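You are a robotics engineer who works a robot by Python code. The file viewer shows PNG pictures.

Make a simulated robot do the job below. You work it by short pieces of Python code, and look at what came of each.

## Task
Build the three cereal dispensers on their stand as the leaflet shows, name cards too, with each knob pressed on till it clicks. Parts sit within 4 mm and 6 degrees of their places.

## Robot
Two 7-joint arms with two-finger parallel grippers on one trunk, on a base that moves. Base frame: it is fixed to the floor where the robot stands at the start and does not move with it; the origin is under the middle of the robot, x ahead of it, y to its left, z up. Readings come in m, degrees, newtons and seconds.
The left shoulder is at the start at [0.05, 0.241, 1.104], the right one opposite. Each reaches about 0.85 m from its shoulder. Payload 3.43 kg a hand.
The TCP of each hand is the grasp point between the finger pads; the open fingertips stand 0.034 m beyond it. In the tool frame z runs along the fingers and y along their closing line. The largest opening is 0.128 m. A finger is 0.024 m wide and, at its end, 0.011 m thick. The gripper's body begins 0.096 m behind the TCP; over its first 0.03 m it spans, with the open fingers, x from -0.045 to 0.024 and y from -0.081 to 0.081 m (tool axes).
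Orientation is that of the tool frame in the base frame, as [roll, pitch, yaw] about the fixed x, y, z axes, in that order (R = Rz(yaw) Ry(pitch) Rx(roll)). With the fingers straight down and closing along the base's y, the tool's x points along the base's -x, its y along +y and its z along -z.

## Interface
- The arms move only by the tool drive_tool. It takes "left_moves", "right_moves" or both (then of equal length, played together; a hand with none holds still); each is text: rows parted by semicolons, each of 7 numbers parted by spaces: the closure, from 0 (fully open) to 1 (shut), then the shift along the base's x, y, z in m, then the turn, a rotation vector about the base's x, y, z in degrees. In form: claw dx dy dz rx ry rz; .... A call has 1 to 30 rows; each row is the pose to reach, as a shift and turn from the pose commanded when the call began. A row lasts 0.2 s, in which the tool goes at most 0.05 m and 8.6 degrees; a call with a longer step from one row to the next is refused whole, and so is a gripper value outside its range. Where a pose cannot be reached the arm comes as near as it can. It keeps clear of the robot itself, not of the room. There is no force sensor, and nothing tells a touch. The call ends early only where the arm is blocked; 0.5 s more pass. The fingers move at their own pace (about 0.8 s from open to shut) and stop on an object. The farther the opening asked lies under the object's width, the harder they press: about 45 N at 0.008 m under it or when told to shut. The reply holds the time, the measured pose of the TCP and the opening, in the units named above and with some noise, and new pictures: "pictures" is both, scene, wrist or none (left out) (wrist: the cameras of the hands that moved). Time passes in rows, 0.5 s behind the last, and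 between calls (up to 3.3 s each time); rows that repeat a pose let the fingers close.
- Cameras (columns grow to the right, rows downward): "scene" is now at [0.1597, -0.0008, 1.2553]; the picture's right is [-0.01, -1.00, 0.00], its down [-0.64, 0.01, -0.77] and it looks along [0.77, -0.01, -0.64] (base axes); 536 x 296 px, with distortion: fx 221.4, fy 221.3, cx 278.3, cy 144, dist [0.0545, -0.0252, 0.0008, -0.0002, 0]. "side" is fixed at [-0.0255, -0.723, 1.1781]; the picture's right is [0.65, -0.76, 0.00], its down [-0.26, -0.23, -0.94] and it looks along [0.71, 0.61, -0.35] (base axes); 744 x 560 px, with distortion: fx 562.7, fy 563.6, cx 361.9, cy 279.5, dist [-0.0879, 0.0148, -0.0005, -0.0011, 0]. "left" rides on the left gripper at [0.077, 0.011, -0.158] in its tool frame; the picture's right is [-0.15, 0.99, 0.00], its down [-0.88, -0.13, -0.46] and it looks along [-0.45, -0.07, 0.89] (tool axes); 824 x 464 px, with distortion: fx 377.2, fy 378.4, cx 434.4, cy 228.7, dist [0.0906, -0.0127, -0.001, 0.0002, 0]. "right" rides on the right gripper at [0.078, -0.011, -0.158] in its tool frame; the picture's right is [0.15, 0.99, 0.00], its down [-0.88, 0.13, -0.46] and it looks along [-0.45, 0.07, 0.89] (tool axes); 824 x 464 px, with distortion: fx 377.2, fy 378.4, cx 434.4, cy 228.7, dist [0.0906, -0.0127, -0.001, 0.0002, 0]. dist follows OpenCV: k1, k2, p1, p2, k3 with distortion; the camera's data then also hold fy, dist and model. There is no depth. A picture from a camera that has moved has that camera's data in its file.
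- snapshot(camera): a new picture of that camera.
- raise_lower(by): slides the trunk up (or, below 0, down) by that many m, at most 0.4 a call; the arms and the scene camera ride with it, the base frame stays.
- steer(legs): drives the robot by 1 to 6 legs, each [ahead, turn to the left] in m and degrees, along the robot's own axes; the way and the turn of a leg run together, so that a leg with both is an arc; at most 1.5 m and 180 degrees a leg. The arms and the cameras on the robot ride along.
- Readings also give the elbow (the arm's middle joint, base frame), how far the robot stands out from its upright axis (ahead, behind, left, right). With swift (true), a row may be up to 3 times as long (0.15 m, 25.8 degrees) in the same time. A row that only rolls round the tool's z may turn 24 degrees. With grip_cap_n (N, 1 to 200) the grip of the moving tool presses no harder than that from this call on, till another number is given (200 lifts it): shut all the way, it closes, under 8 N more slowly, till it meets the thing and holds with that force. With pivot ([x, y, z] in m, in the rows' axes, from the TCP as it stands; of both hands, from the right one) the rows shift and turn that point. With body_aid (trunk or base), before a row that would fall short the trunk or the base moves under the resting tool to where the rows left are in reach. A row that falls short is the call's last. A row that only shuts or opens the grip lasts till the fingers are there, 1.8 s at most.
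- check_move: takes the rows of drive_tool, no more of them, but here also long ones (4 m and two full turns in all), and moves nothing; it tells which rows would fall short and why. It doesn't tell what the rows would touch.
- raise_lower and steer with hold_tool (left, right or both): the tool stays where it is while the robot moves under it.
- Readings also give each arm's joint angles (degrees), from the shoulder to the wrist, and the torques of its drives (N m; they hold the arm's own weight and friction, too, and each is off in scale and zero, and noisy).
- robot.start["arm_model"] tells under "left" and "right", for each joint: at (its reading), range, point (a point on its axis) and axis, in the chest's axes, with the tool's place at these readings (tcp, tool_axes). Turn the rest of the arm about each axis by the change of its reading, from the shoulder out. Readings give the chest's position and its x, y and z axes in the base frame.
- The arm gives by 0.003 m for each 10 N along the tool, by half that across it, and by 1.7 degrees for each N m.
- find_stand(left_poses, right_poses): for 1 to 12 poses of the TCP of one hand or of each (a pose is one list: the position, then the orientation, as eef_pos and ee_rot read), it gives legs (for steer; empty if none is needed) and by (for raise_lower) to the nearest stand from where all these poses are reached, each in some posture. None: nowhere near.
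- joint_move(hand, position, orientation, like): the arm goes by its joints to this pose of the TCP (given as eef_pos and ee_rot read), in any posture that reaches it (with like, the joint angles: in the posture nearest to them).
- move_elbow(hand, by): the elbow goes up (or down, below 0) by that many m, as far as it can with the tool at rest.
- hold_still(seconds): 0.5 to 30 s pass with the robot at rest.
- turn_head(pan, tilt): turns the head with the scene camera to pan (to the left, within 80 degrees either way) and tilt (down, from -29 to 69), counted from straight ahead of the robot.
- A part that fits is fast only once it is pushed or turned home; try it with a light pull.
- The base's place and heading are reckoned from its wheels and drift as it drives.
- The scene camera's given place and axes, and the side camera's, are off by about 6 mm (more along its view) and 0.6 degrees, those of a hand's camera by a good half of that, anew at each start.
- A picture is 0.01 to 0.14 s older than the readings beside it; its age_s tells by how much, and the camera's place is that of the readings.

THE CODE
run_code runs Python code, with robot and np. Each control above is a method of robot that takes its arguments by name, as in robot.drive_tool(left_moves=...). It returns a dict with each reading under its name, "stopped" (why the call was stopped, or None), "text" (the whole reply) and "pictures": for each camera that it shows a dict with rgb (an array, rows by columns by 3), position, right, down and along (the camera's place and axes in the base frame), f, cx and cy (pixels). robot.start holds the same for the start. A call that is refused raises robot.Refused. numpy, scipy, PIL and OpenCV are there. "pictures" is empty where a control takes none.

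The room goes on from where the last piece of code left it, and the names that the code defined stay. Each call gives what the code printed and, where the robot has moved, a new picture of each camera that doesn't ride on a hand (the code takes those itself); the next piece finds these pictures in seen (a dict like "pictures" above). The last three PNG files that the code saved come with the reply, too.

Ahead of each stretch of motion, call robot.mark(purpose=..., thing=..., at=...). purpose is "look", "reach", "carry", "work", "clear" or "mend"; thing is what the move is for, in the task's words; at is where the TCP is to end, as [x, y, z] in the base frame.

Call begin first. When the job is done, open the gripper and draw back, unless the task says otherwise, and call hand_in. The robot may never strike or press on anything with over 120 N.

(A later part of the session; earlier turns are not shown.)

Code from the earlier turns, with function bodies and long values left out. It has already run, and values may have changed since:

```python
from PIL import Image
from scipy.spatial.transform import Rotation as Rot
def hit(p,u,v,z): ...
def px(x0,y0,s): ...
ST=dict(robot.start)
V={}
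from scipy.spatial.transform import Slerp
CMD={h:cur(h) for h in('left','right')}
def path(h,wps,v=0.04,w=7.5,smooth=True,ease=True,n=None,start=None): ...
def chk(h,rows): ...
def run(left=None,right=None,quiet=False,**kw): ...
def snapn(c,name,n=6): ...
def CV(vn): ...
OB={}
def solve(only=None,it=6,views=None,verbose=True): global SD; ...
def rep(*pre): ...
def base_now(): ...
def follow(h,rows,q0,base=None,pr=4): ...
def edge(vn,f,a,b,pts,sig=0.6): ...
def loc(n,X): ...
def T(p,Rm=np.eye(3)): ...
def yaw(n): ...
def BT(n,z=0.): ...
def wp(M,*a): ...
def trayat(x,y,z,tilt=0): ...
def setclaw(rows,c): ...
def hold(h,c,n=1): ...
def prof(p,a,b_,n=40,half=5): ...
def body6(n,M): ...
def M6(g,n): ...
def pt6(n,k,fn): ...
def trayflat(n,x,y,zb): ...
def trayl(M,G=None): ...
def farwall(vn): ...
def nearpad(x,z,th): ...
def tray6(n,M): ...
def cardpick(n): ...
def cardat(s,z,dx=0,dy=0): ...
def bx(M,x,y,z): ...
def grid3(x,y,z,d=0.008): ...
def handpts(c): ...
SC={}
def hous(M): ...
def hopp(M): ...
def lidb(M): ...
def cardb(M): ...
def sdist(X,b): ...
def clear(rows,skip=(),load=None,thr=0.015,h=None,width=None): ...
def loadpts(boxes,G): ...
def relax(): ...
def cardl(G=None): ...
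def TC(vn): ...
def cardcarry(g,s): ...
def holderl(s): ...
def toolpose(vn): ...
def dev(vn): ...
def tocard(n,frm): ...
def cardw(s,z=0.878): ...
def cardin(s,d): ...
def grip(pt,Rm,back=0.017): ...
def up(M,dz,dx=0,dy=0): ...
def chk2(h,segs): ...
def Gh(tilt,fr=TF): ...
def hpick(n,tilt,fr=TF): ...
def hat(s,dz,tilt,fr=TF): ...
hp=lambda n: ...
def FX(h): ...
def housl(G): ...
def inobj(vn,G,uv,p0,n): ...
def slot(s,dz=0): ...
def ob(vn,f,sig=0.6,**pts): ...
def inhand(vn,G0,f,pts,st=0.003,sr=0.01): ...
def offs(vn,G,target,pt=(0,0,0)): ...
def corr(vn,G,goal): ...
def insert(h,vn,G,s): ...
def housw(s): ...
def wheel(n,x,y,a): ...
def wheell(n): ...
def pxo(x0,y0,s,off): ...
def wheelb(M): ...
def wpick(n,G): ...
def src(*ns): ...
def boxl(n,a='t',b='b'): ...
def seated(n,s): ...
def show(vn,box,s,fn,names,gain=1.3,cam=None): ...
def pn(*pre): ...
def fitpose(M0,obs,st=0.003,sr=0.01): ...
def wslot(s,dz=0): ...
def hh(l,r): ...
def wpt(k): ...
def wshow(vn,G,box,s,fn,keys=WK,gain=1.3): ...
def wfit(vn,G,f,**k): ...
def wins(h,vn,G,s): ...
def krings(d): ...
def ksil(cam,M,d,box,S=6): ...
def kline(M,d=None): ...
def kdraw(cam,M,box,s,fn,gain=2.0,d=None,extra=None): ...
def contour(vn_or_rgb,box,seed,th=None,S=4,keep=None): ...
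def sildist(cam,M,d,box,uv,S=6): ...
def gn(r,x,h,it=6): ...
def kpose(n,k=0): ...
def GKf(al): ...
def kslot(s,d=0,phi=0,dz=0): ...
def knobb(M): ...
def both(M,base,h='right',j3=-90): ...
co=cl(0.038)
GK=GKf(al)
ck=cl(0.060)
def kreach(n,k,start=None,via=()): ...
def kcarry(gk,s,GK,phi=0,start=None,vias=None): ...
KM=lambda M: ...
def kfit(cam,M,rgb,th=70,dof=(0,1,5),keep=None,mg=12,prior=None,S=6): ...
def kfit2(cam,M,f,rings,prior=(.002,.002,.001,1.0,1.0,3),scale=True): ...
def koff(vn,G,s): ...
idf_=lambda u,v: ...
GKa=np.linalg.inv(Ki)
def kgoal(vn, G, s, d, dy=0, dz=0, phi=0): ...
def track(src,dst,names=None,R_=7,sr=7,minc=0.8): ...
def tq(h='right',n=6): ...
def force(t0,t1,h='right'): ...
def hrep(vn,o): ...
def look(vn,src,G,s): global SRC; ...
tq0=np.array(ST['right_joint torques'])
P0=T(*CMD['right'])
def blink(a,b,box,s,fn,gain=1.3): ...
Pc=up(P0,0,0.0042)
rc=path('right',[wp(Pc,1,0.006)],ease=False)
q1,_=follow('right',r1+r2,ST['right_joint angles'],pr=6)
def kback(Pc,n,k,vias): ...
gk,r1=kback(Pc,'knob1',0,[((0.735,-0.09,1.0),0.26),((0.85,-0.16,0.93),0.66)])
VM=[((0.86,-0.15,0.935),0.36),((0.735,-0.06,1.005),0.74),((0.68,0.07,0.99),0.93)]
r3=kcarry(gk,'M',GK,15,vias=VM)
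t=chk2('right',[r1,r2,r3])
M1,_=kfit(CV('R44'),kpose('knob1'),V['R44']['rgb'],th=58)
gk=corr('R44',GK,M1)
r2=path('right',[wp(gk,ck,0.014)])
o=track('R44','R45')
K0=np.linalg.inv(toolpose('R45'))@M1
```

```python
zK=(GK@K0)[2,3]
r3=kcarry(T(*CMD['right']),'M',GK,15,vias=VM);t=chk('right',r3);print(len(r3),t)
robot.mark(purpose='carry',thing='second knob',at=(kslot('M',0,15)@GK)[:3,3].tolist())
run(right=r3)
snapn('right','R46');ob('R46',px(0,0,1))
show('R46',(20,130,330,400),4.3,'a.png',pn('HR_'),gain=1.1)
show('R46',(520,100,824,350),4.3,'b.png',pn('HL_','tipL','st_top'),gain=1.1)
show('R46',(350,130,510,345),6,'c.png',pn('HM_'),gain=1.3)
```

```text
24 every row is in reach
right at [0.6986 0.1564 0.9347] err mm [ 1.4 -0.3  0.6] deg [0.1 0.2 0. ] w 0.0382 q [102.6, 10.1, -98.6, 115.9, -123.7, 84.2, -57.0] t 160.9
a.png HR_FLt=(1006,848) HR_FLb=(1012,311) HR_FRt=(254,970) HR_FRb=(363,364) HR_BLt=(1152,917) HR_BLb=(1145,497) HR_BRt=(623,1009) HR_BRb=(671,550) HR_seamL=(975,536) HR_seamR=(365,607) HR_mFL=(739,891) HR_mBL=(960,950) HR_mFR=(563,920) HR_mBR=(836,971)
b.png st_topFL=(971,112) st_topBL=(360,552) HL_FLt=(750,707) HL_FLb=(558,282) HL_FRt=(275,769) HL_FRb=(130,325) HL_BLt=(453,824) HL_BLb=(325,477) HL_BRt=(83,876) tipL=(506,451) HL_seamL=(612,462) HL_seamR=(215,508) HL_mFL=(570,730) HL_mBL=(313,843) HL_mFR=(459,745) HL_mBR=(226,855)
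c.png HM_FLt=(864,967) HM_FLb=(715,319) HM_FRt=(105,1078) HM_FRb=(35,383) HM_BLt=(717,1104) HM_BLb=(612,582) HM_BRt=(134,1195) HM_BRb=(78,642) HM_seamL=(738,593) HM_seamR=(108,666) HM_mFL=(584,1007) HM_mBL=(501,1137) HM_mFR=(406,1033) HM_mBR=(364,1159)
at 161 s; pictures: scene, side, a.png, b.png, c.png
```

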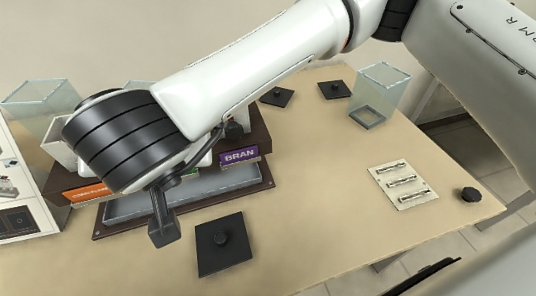

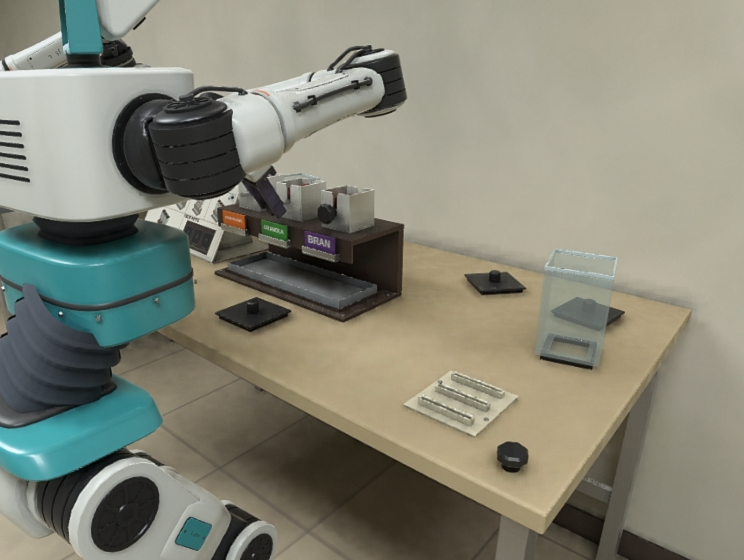

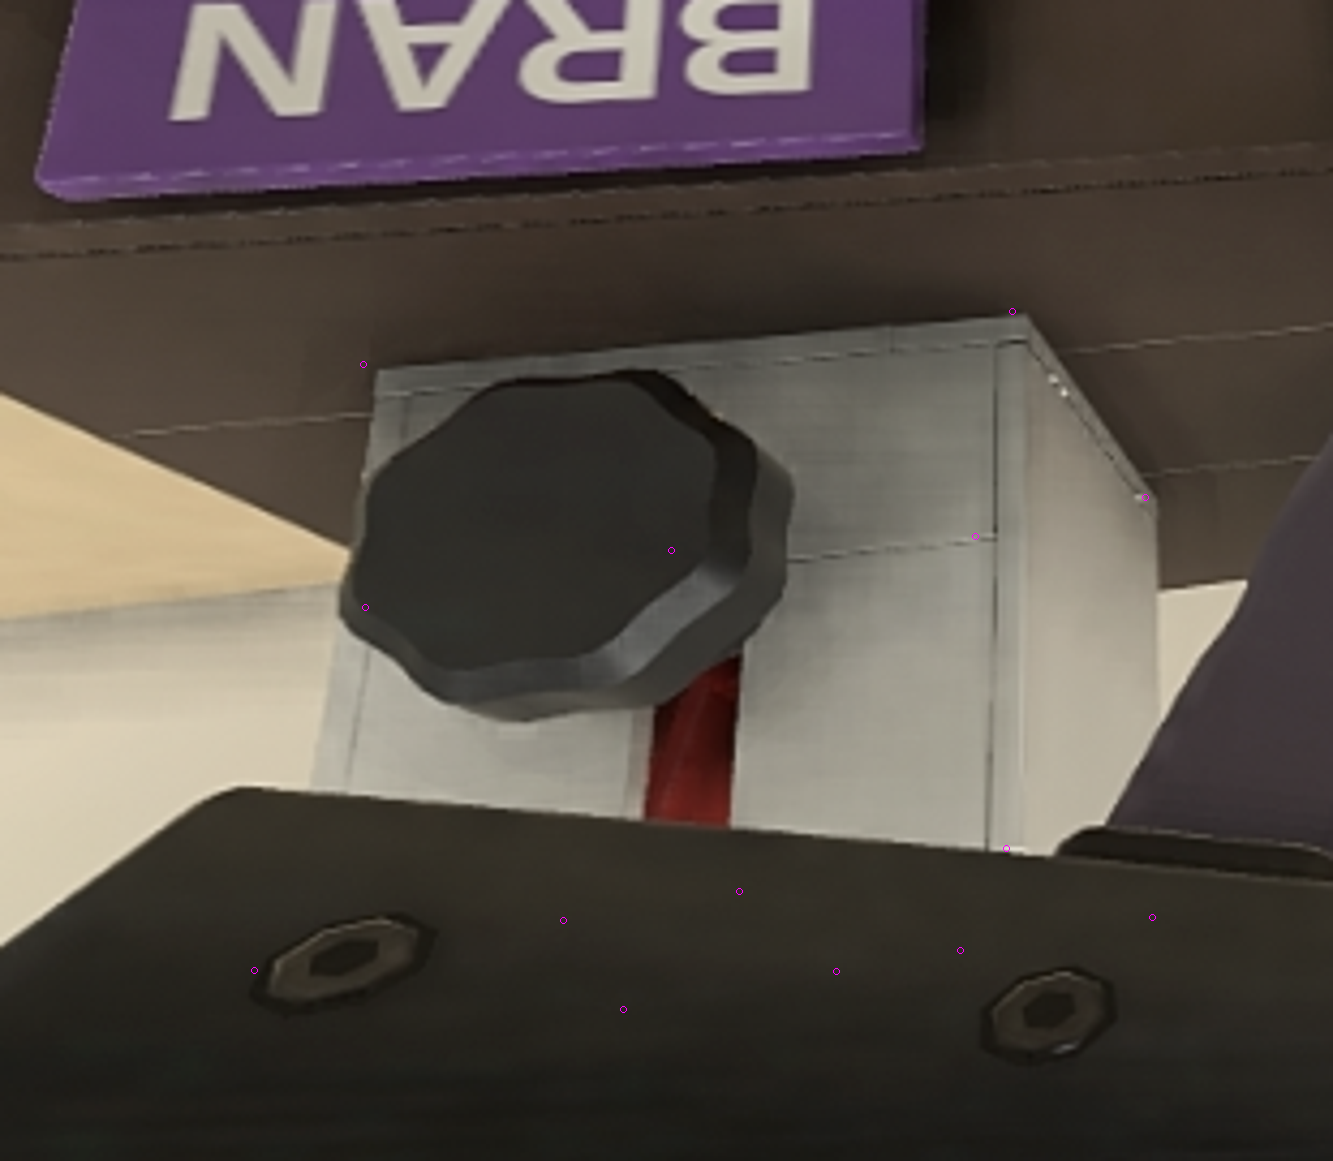

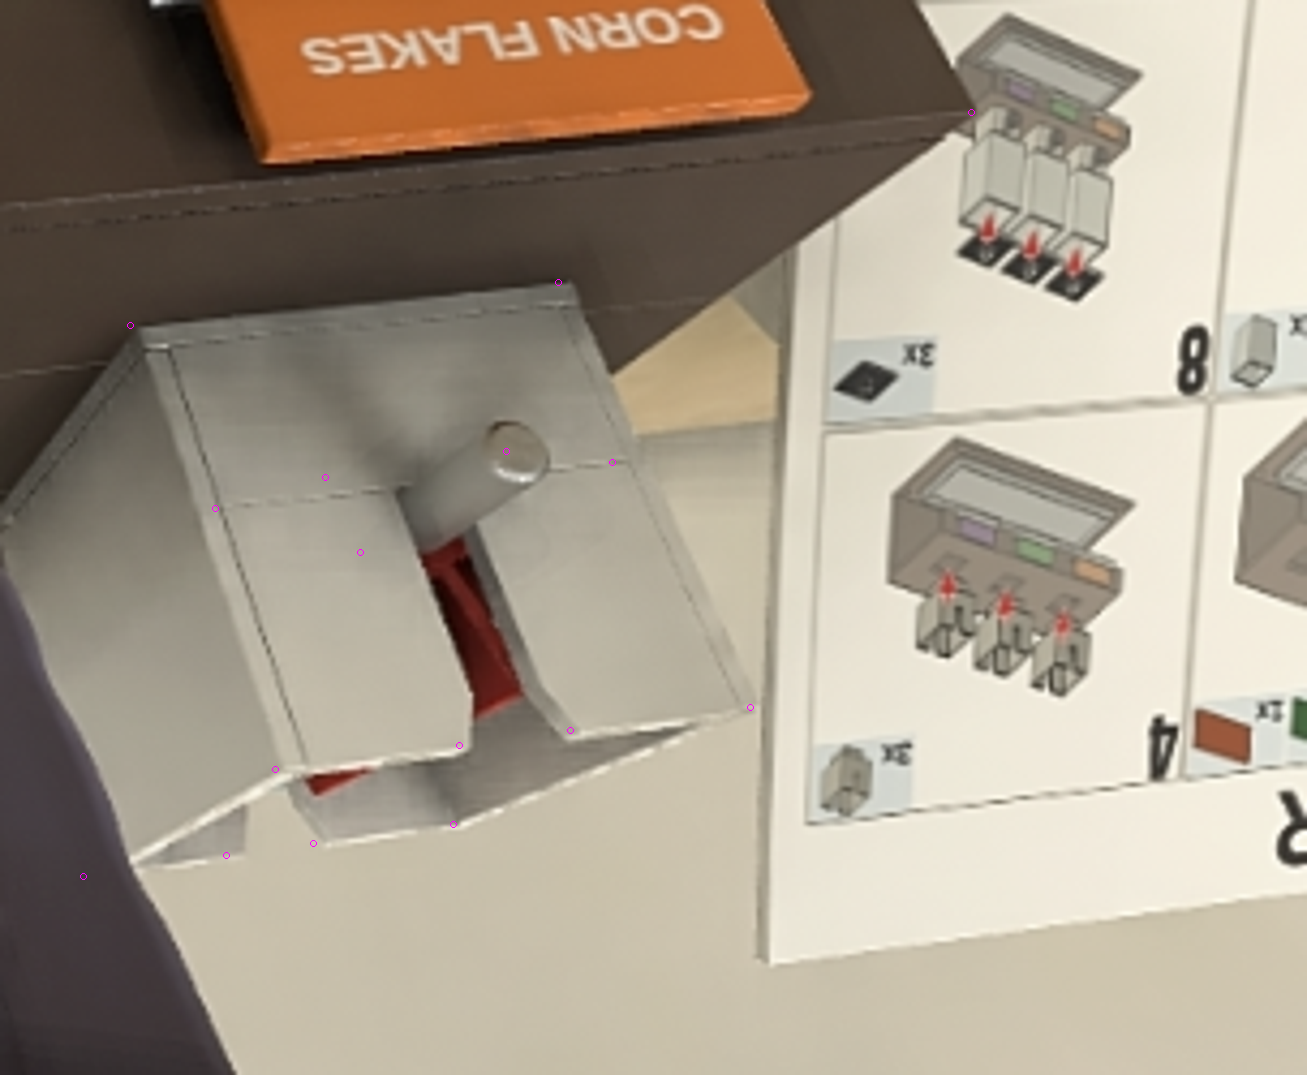

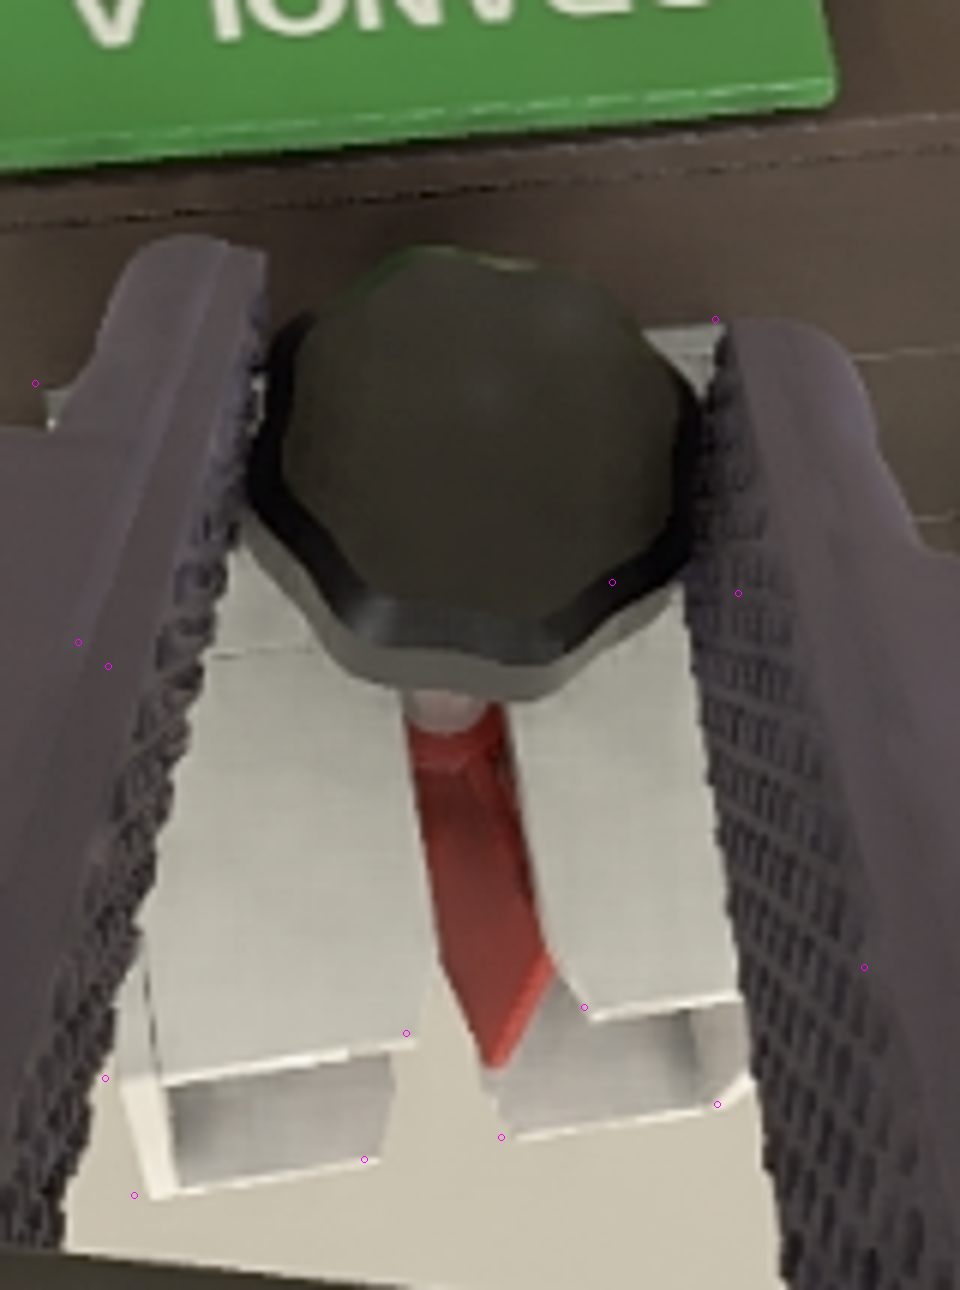

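```python
def reseat(s):
    for vn in OB:
        for k in [k for k in OB[vn] if k.startswith(('H'+s+'_','tip'+s))]: del OB[vn][k]
reseat('R')
ob('R46',px(20,130,4.3),0.5,HR_FLb=(1025,314),HR_FRb=(378,370),HR_BLb=(1158,498),HR_seamL=(995,539),HR_FLt=(1024,850,1.5))
ob('R46',px(520,100,4.3),0.5,st_topFL=(978,113,1.5),HL_FLb=(571,281),HL_FRb=(139,327),HL_FLt=(756,707),HL_FRt=(280,771),HL_BLt=(462,825),HL_seamL=(626,461),HL_seamR=(222,509),HL_mFL=(571,733),HL_mFR=(465,748),HL_mBL=(325,846),HL_mBR=(244,857),tipL=(518,449))
ob('R46',px(350,130,6),0.5,HM_FRb=(46,390),HM_FRt=(120,1082),HM_BRt=(150,1200),HM_mFL=(590,1014),HM_mFR=(415,1038),HM_mBL=(514,1141),HM_mBR=(379,1162),HM_BLt=(730,1107))
solve(only=['R46','HM','HL','HR','axL'],views=['R46','R39','L16','L15','L11','R33','R29','L9']);rep('HR','HM','HL','axL','axM');dev('R46')
RG2={0:[(298,370),(284,450),(322,530),(355,588),(400,597),(470,604),(535,622),(600,572),(662,535),(677,470),(680,400)],
     1:[(435,247),(520,258),(700,410),(690,560),(620,610),(545,664),(450,648),(360,642),(300,570),(245,490),(262,390),(285,335)],
     2:[(535,700),(440,690),(345,668),(290,600),(240,540),(610,645),(680,595)]}
Ki=kfit2(TC('R46'),np.linalg.inv(GK)@T([0,0,zK]),px(350,130,6),RG2,prior=(.002,.002,.0003,0.7,0.7,3));GKb=np.linalg.inv(Ki)
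koff('R46',GKb,'M')
KRs=kfit2(CV('R46'),kslot('R',0,-1.5),px(20,130,4.3),{0:[(715,450),(710,555),(650,610),(600,650),(530,655),(445,665),(360,590)],1:[(755,445),(745,590),(680,635),(620,680),(465,700),(340,610),(640,372)],2:[(795,490),(782,590),(740,650),(530,720),(630,705)]},prior=(.002,.002,.002,1,1,10))
print((np.linalg.inv(wslot('R'))@KRs)[:3,3]*1e3)
```

```text
R46 rms 1.28 [('HL_mFL', [2.1, -0.3]), ('HL_mBR', [-2.1, -0.0])]
R39 rms 1.04 [('HM_mFL', [2.3, 0.3])]
L16 rms 1.00 []
L15 rms 0.63 []
L11 rms 0.58 []
R33 rms 0.42 []
R29 rms 0.84 []
L9 rms 0.57 []
HR .x=800.95(0.40) .y=27.92(0.28) .a=0.22(0.26)
HM .x=800.83(0.06) .y=162.41(0.06) .a=0.36(0.07)
HL .x=801.00(0.06) .y=296.73(0.05) .a=0.18(0.06)
axL .x=-59.40(0.21) .y=-0.96(0.23)
axM .x=-58.44(0.00) .y=0.29(0.00)
true - commanded mm [ 1.2 -2.1 -0.2] deg [ 0.23  0.17 -0.18]
knob shift mm [ 1.3  -0.12 -0.12] deg [-1.07 -0.41 -1.55] dR -0.04 res [ 0.1  0.5 -0.8 -1.5  0.7  0.5 -0.6  0.  -0.4 -1.6 -0.3  0.5 -0.2  1.  -0.1  0.4  0.2  0.7 -0.5 -0.3  0.  -0.1  1.3  0.7  0.5  0.7  0.2 -1.1  1.
 -0.9]
R46 socket mouth in housing axes mm [-65.8  -1.2  -1.5] axis yaw, pitch-up deg [ 0.9  -0.26]
knob shift mm [ 1.26  0.89 -1.9 ] deg [ 2.76 -0.64 -4.65] dR -0.22 res [ 0.2  0.1 -0.4  0.   0.4 -0.3  0.2 -0.1 -1.1 -0.   0.6  0.1 -0.4 -0.   0.3  1.1 -1.6 -0.2  1.4]
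[-43.6203  -1.7925  -1.4537]
at 161 s; pictures: none, as the robot has not moved
```

```python
Ki=kfit2(TC('R46'),np.linalg.inv(GK)@T([0,0,zK]),px(350,130,6),RG2,prior=(.002,.002,.0003,0.2,0.5,3));GKb=np.linalg.inv(Ki)
koff('R46',GKb,'M')
def lag(): return (np.array(ST['right_eef_pos'])-CMD['right'][0])*1e3
def slide(vn,G,s,dy,thing):
    global tq0,lag0
    rows=path('right',[wp(kgoal(vn,G,s,0.017,dy,0.0003),1,0.003),wp(kgoal(vn,G,s,0.004,dy,0.0002),1,0.0035)],ease=False,smooth=False)
    tq0=np.array(ST['right_joint torques']);lag0=lag()
    robot.mark(purpose='work',thing=thing,at=kgoal(vn,G,s,0)[:3,3].tolist())
    run(right=rows);F=force(tq0,ST['right_joint torques']);print('force',F,'lag',(lag()-lag0).round(1))
    return abs(F[0])<5 and (lag()-lag0)[0]>-2.5
ok=slide('R46',GKb,'M',0.0003,'second knob')
snapn('right','R47');look('R47','R46',GKb,'M')
blink('R46','R47',(370,160,490,335),6,'a.png');print(ok)
```

```text
knob shift mm [ 1.29 -0.06 -0.12] deg [-0.2 -0.3 -1.4] dR -0.03 res [ 0.1  0.4 -1.  -1.7  0.6  0.4 -0.6  0.2 -0.2 -1.6 -0.3  0.6 -0.2  0.8 -0.1  0.5  0.2  0.7 -0.6 -0.4 -0.  -0.   1.4  0.7  0.5  0.8  0.3 -0.8  0.9
 -1.2]
R46 socket mouth in housing axes mm [-65.8  -1.6  -1.6] axis yaw, pitch-up deg [ 0.03 -0.4 ]
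right at [0.7135 0.1586 0.9354] err mm [ 0.1 -0.1 -0.2] deg [-0.   0.2  0.1] w 0.0382 q [102.5, 10.4, -99.0, 113.4, -124.1, 82.7, -59.3] t 162.6
force [ 0.2 -1.3  1. ] lag [-1.3  0.2 -0.8]
R47 rms 6.15 [('HR_BLb', [-1.5, -1.5]), ('HR_FLt', [-5.9, -6.0]), ('st_topFL', [7.7, -5.6]), ('HL_FLt', [6.6, -7.0]), ('HL_FRt', [3.1, -0.6]), ('HL_mFL', [2.3, -0.2]), ('HL_mBR', [-2.3, 0.1])]
housing px shift
{'HM_mFL': [0.2, 0.4], 'HM_mFR': [-0.4, 0.3], 'HM_mBL': [-0.5, 0.1], 'HM_mBR': [-0.3, 0.0], 'HM_BLt': [-1.7, 0.6]}
true - commanded mm [ 0.8 -2.  -0.7] deg [ 0.1   0.09 -0.11]
R47 socket mouth in housing axes mm [-49.9   0.3  -0.3] axis yaw, pitch-up deg [0.07 0.08]
True
at 163 s; pictures: scene, side, R47.png, a.png
```

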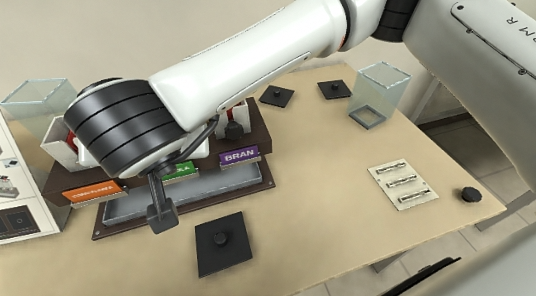

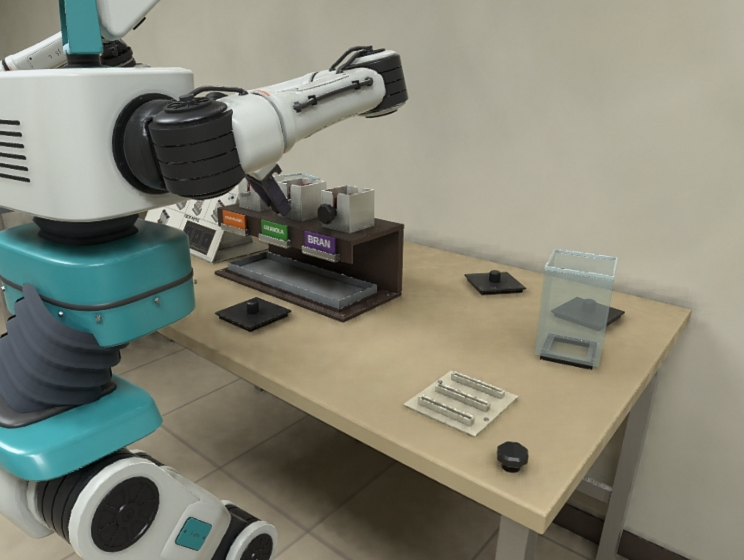

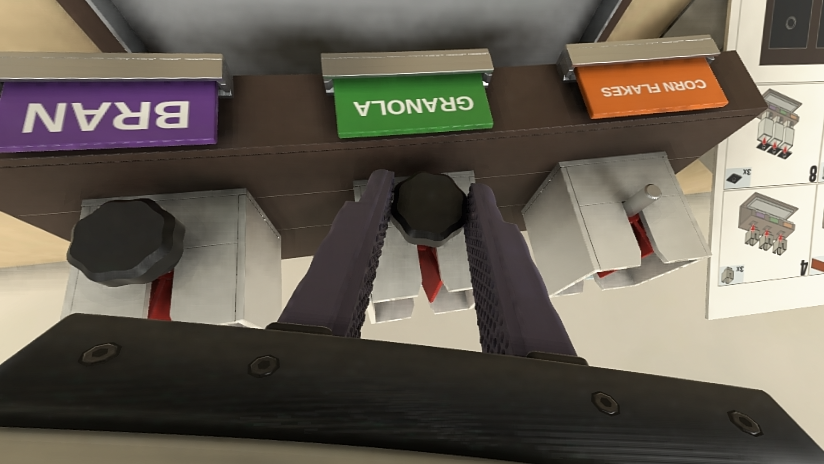

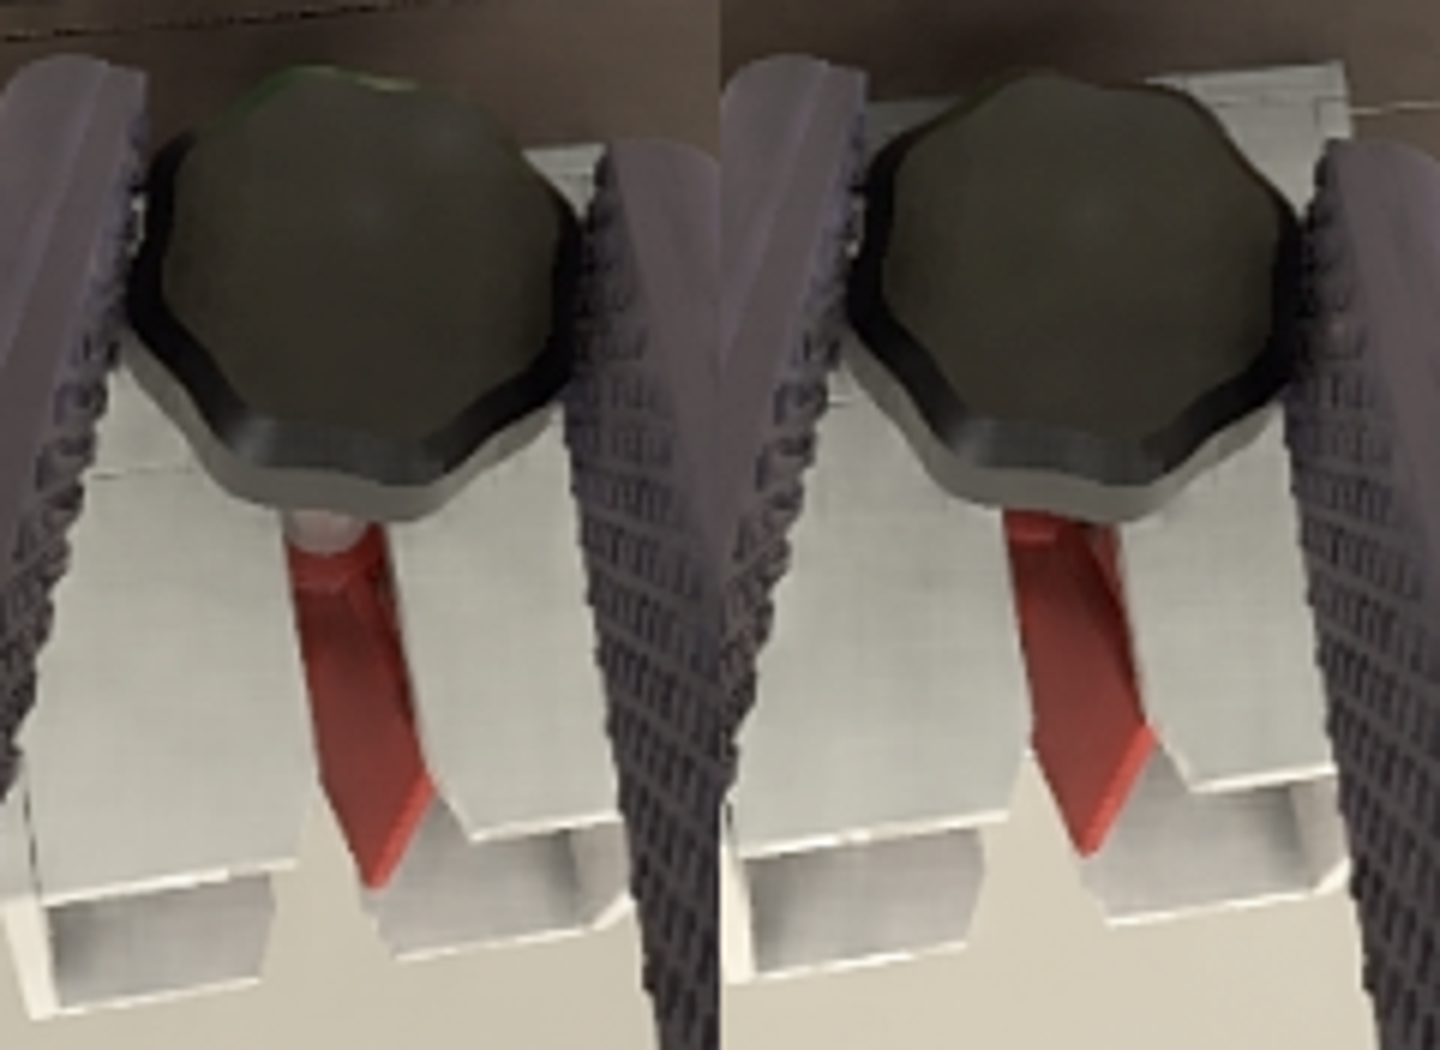

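```python
def press(thing,phi):
    global P0,tq0
    tq0=np.array(ST['right_joint torques']);P0=T(*CMD['right']);b=0.0018;s_,c_=np.sin(np.radians(phi)),np.cos(np.radians(phi))
    rows=path('right',[wp(up(P0,-0.0002,0.006),1,0.003),wp(up(P0,-b*c_,0.014,0.6*b*s_),1,0.003)],ease=False,smooth=False)
    robot.mark(purpose='work',thing=thing,at=rows[-1][1].tolist());run(right=rows);print('force',force(tq0,ST['right_joint torques']))
def pull():
    rows=path('right',[wp(up(P0,0,-0.0008),1,0.005)],ease=False);run(right=rows);print('force',force(tq0,ST['right_joint torques']))
for k in('HR_FLt','st_topFL','HL_FLt','HL_FRt','HR_BLb'): OB['R47'].pop(k,0)
OB['R47'].update({n:(*q,0.5) for n,q in track('R46','R47',names=['HM_']).items()})
press('second knob',15)
snapn('right','R48');look('R48','R47',GKb,'M')
pull()
snapn('right','R49');look('R49','R47',GKb,'M')
blink('R48','R49',(370,160,490,335),6,'a.png')
```

```text
right at [0.722  0.1587 0.9362] err mm [-5.4 -0.3  2.4] deg [-0.1  0.4  0.2] w 0.0382 q [102.3, 10.7, -99.1, 111.8, -123.7, 81.4, -61.0] t 163.8
force [13.3  1.8 -2.8]
R48 rms 1.87 [('HL_mFL', [3.3, -0.5]), ('HL_mBR', [-1.8, 0.2])]
housing px shift
{'HM_mFL': [-0.1, 0.5], 'HM_mFR': [-0.0, 0.6], 'HM_mBL': [-0.0, 0.1], 'HM_mBR': [-0.2, 0.0], 'HM_BLt': [-1.8, 0.7]}
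true - commanded mm [-5.7 -1.7  1. ] deg [ 0.07  0.44 -0.12]
R48 socket mouth in housing axes mm [-42.5   0.9  -0.6] axis yaw, pitch-up deg [ 0.05 -0.27]
right at [0.7148 0.1584 0.9338] err mm [ 2.2 -0.3 -1.8] deg [-0.1 -0.1 -0.1] w 0.0382 q [102.5, 10.4, -99.2, 113.5, -124.5, 82.8, -59.1] t 164.7
force [-3.6  0.   0.9]
R49 rms 1.70 [('HL_mFL', [2.8, -0.3]), ('HL_mBR', [-1.8, -0.0])]
housing px shift
{'HM_mFL': [0.3, -0.7], 'HM_mFR': [-0.2, -0.8], 'HM_mBL': [0.9, 0.2], 'HM_mBR': [0.1, 0.4], 'HM_BLt': [-1.2, 0.6]}
true - commanded mm [ 3.4 -2.4 -1.3] deg [ 0.11 -0.11 -0.26]
R49 socket mouth in housing axes mm [-48.1  -0.1  -0.8] axis yaw, pitch-up deg [-0.08  0.28]
at 165 s; pictures: scene, side, R48.png, R49.png, a.png
```

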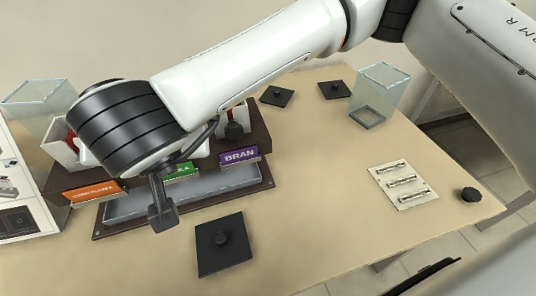

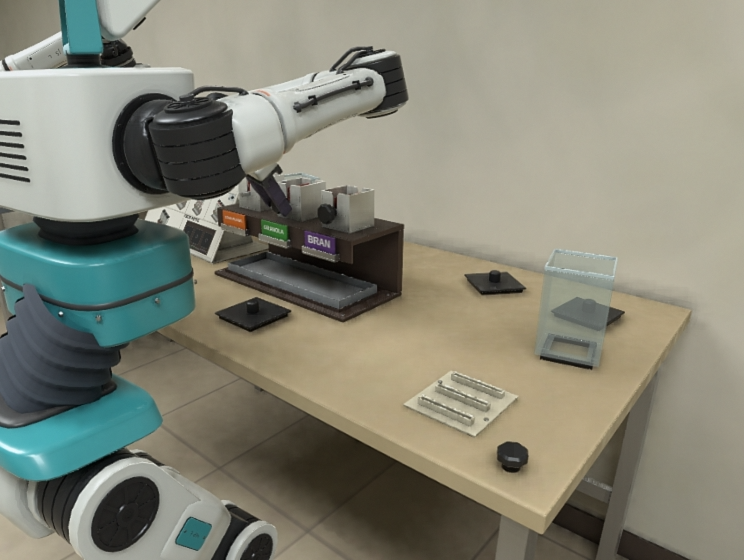

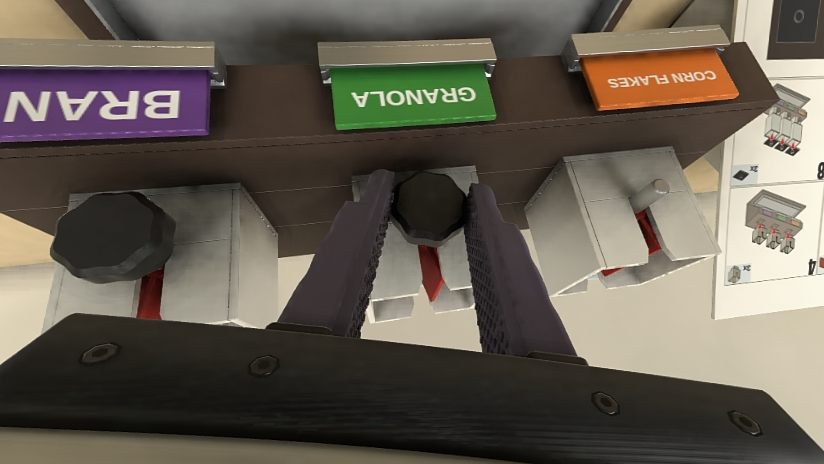

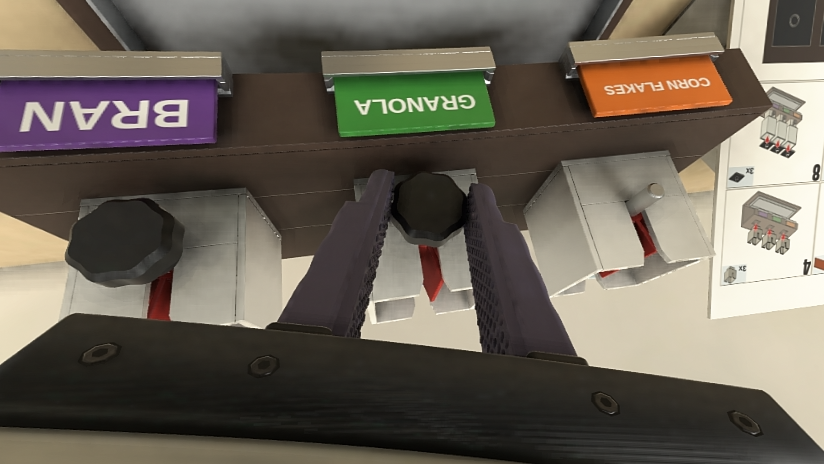

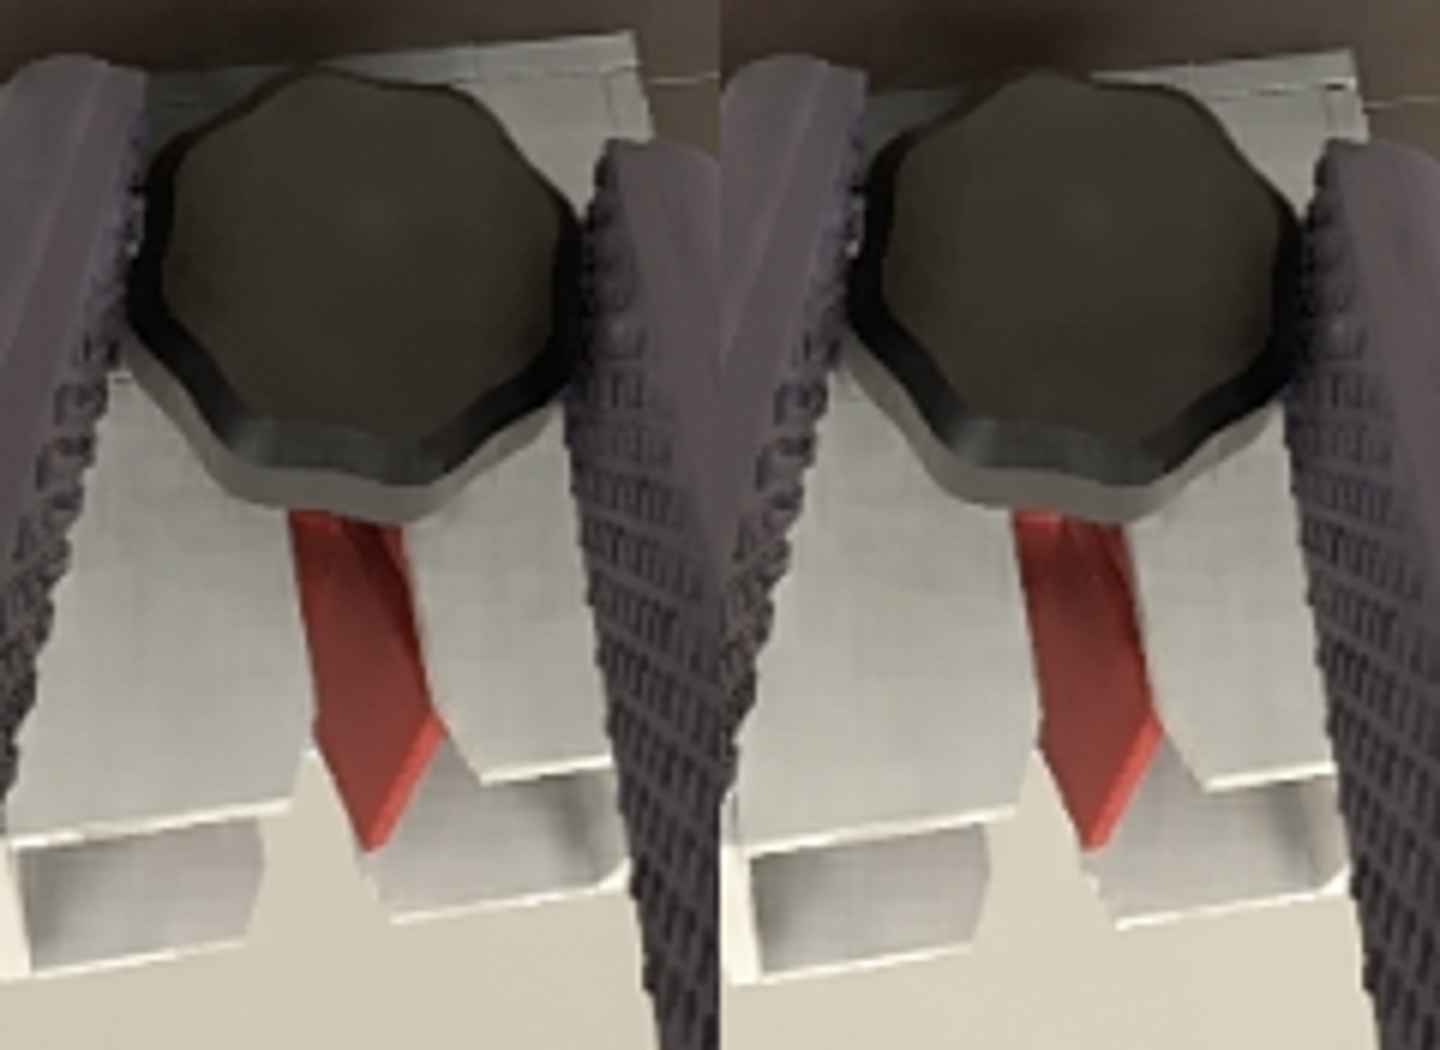

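```python
SC['knob1']=knobb(kslot('M',0,15));Pc=up(P0,0,0.0044);rc=path('right',[wp(Pc,1,0.006)],ease=False)
for k in(1,0):
    gk,r1=kback(Pc,'knob3',k,[((0.69,0.0,1.005),0.15),((0.71,-0.20,0.98),0.5),((0.60,-0.42,0.88),0.85)])
    r2=path('right',[wp(gk,ck,0.015)],start=r1[-1]);clear(r1+r2,thr=0.02);q1,_=follow('right',r1+r2,ST['right_joint angles'],pr=4)
    VL=[((0.61,-0.41,0.89),0.16),((0.71,-0.20,0.98),0.5),((0.69,0.02,1.0),0.85),((0.675,0.19,0.98),0.98)]
    r3=kcarry(gk,'L',GK,20,vias=VL)
    clear(r3,skip=['knob3'],load=loadpts(knobb(np.eye(4)),GK),width=0.037,thr=0.025);follow('right',r3,q1,pr=5);print(k,len(r1),len(r3),chk2('right',[r1,r2,r3]));hh(hold('left',co),r3)
```

```text
clear: fing-knob1 6.2@0.5, fing-knob3 1.2@27.5, fing-table 4.9@29.0
0 [0.707 0.158 0.946] [ 106.   10. -100.  115. -121.   82.  -57.] e 0.000 [ 0.35 -0.27  0.08]
4 [0.685 0.087 0.996] [ 116.   24.  -97.  127. -108.   79.  -53.] e 0.000 [ 0.31 -0.35  0.13]
8 [ 0.699 -0.08   1.   ] [111.  66. -90. 133. -93.  74. -68.] e 0.000 [ 0.19 -0.52  0.05]
12 [ 0.707 -0.227  0.973] [ 99.  91. -84. 118. -72.  73. -86.] e 0.000 [ 0.06 -0.55  0.  ]
16 [ 0.64  -0.363  0.913] [  86.  110.  -87.  103.  -53.   75. -106.] e 0.000 [-0.04 -0.54  0.01]
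20 [ 0.569 -0.465  0.852] [  76.  112.  -99.   80.  -36.   83. -123.] e 0.000 [-0.04 -0.54  0.02]
24 [ 0.516 -0.527  0.802] [  67.  102. -116.   55.  -16.   92. -138.] e 0.000 [ 0.   -0.55  0.01]
28 [ 0.521 -0.511  0.761] [  51.   97. -113.   56.   -4.   86. -146.] e 0.000 [ 0.03 -0.55  0.01]
29 [ 0.521 -0.509  0.756] [  47.   96. -111.   56.   -3.   85. -147.] e 0.000 [ 0.03 -0.55  0.01]
clear: fing-table 15.2@0.0, load-table 10.8@0.0, load-knob1 21.2@21.5, load-W1 9.6@27.0, load-or 14.3@27.0, fing-or 13.9@27.0, load-stand 12.9@27.0, fing-stand 17.7@27.0, fing-W1 18.7@27.0
0 [ 0.521 -0.509  0.766] [  45.   98. -107.   57.   -4.   85. -146.] e 0.000 [ 0.03 -0.55  0.01]
5 [ 0.6   -0.424  0.881] [  50.  113.  -78.   90.  -27.   72. -124.] e 0.000 [-0.03 -0.53  0.07]
10 [ 0.697 -0.266  0.963] [ 50. 101. -45. 114. -58.  64. -96.] e 0.000 [ 0.02 -0.55  0.04]
15 [ 0.701 -0.079  0.995] [  71.   62.  -47.  134. -100.   88.  -69.] e 0.000 [ 0.2  -0.51 -0.04]
20 [0.679 0.117 0.992] [ 104.   21.  -88.  125. -116.   87.  -52.] e 0.000 [ 0.34 -0.33  0.07]
25 [0.683 0.286 0.942] [ 108.  -12. -102.   94. -118.   76.  -52.] e 0.000 [ 0.33 -0.16  0.09]
27 [0.697 0.29  0.934] [ 107.  -12. -103.   91. -119.   74.  -53.] e 0.000 [ 0.34 -0.16  0.08]
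1 25 28 every row is in reach
hand-hand min mm 137 at row 26
clear: fing-knob1 6.2@0.5, fing-knob3 9.4@28.0, fing-table 4.9@30.0
0 [0.707 0.158 0.946] [ 106.   10. -100.  115. -121.   82.  -57.] e 0.000 [ 0.35 -0.27  0.08]
4 [0.685 0.082 0.996] [ 117.   25.  -98.  129. -112.   80.  -48.] e 0.000 [ 0.31 -0.35  0.13]
8 [ 0.698 -0.07   1.001] [ 110.   64.  -91.  141. -108.   75.  -48.] e 0.003 [ 0.19 -0.51  0.05]
9 [ 0.702 -0.1    0.998] [ 107.   72.  -88.  141. -106.   72.  -48.] e 0.003 [ 0.16 -0.53  0.03]
10 [ 0.705 -0.13   0.993] [ 103.   80.  -86.  141. -105.   69.  -48.] e 0.001 [ 0.12 -0.54  0.02]
12 [ 0.71  -0.19   0.982] [ 97.  94. -84. 138. -99.  61. -50.] e 0.000 [ 0.05 -0.55  0.  ]
16 [ 0.664 -0.33   0.932] [ 88. 122. -90. 129. -74.  46. -68.] e 0.000 [-0.1  -0.51  0.  ]
20 [ 0.583 -0.44   0.866] [  87.  136. -104.  113.  -48.   47.  -88.] e 0.000 [-0.16 -0.47  0.01]
24 [ 0.504 -0.505  0.808] [  86.  138. -116.   96.  -30.   54. -101.] e 0.000 [-0.17 -0.46  0.01]
28 [ 0.505 -0.503  0.772] [  86.  134. -124.   93.  -23.   50. -108.] e 0.000 [-0.15 -0.48  0.  ]
30 [ 0.511 -0.5    0.756] [  87.  132. -127.   91.  -21.   48. -111.] e 0.000 [-0.14 -0.48 -0.  ]
clear: fing-table 15.2@0.0, load-table 10.7@0.0, load-knob1 20.9@22.5, load-W1 9.6@28.0, load-or 14.3@28.0, fing-or 13.9@28.0, load-stand 12.9@28.0, fing-stand 17.7@28.0, fing-W1 18.7@28.0
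0 [ 0.511 -0.5    0.766] [  85.  132. -125.   93.  -20.   48. -110.] e 0.000 [-0.15 -0.48  0.01]
5 [ 0.598 -0.424  0.88 ] [  65.  132.  -96.  116.  -26.   36. -103.] e 0.000 [-0.13 -0.48  0.08]
10 [ 0.696 -0.267  0.963] [ 33. 125. -46. 134. -61.  20. -72.] e 0.000 [-0.03 -0.5   0.15]
14 [ 0.707 -0.132  0.99 ] [  -2.  122.    7.  141. -102.   33.  -37.] e 0.004 [ 0.08 -0.5   0.17]
15 [ 0.703 -0.099  0.993] [ -14.  125.   22.  141. -104.   38.  -36.] e 0.007 [ 0.11 -0.49  0.17]
16 [ 0.699 -0.066  0.997] [ -22.  130.   34.  141. -107.   42.  -34.] e 0.007 [ 0.14 -0.47  0.18]
17 [ 0.695 -0.032  0.999] [ -29.  135.   44.  141. -109.   47.  -32.] e 0.003 [ 0.18 -0.45  0.19]
20 [0.684 0.078 0.997] [ -63.  144.   80.  135. -114.   71.  -45.] e 0.024 [ 0.29 -0.41  0.12]
21 [0.679 0.117 0.992] [ -63.  144.   79.  134. -116.   66.  -50.] e 0.054 [ 0.29 -0.41  0.12]
22 [0.676 0.156 0.986] [ -63.  144.   78.  133. -117.   61.  -54.] e 0.086 [ 0.29 -0.41  0.12]
23 [0.675 0.195 0.979] [ -63.  144.   76.  133. -118.   56.  -58.] e 0.117 [ 0.29 -0.41  0.11]
24 [0.676 0.24  0.966] [ -63.  144.   74.  131. -120.   50.  -59.] e 0.155 [ 0.29 -0.41  0.11]
25 [0.678 0.276 0.952] [ -63.  144.   70.  134. -131.   45.  -51.] e 0.189 [ 0.29 -0.41  0.11]
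26 [0.683 0.286 0.942] [ -63.  144.   69.  133. -132.   44.  -51.] e 0.198 [ 0.29 -0.41  0.11]
27 [0.692 0.289 0.936] [ -63.  144.   68.  132. -132.   42.  -52.] e 0.203 [ 0.29 -0.41  0.11]
28 [0.697 0.29  0.934] [ -63.  144.   68.  132. -132.   42.  -52.] e 0.203 [ 0.29 -0.41  0.11]
0 26 29 every row is in reach
hand-hand min mm 137 at row 27
at 165 s; pictures: scene, side
```

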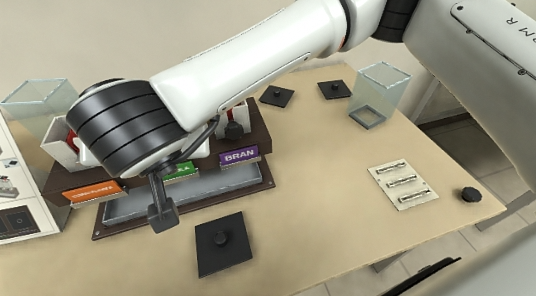

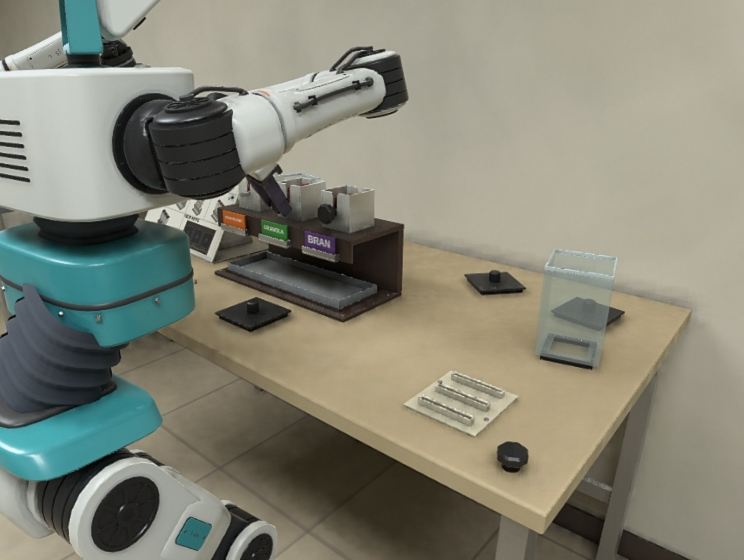

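```python
for z in(0.72,0.9): print([hit(CV('S19'),u,v,z).round(2) for u,v in((440,46),(535,98))])
gk,r1=kback(Pc,'knob3',1,[((0.69,0.0,1.005),0.15),((0.71,-0.20,0.98),0.5),((0.60,-0.42,0.88),0.85)])
print(min(np.min((np.vstack(handpts(c_))@R_.T+p_)[:,1]) for c_,p_,R_ in r1))
far=min(np.hypot(*(hit(CV('S19'),u,v,0.9)[:2]-[0.5,-0.72])) for u,v in((440,46),(490,73),(535,98)));print(far)
```

```text
[array([ 1.22, -1.07,  0.72]), array([ 0.77, -1.07,  0.72])]
[array([ 0.93, -0.67,  0.9 ]), array([ 0.64, -0.67,  0.9 ])]
-0.7674333576299892
0.14386119344851614
at 165 s; pictures: none, as the robot has not moved
```

```python
L_=[]
for vn,p in V.items():
    if 'rgb' not in p or vn in('TL','TR'): continue
    a=p['rgb'].astype(int);m=(a[...,1]>a[...,0]+18)&(a[...,1]>a[...,2]+12)&(a[...,0]>0.62*a[...,1])&(a[...,1]>90)
    if m.sum()>1200: L_.append(vn);print(vn,m.sum(),np.round(p['position'],2))
ims=[Image.fromarray(V[v]['rgb']).resize((618,348)) for v in L_[:6]]
W_=Image.new('RGB',(1236,348*3))
for i,im in enumerate(ims): W_.paste(im,(618*(i%2),348*(i//2)))
W_.save('a.png')
```

```text
R14 1295 [ 0.57 -0.38  0.94]
L6 1435 [0.66 0.31 1.06]
S19 3774 [0.4  0.04 1.23]
S20 2654 [0.4  0.04 1.24]
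at 165 s; pictures: a.png
```

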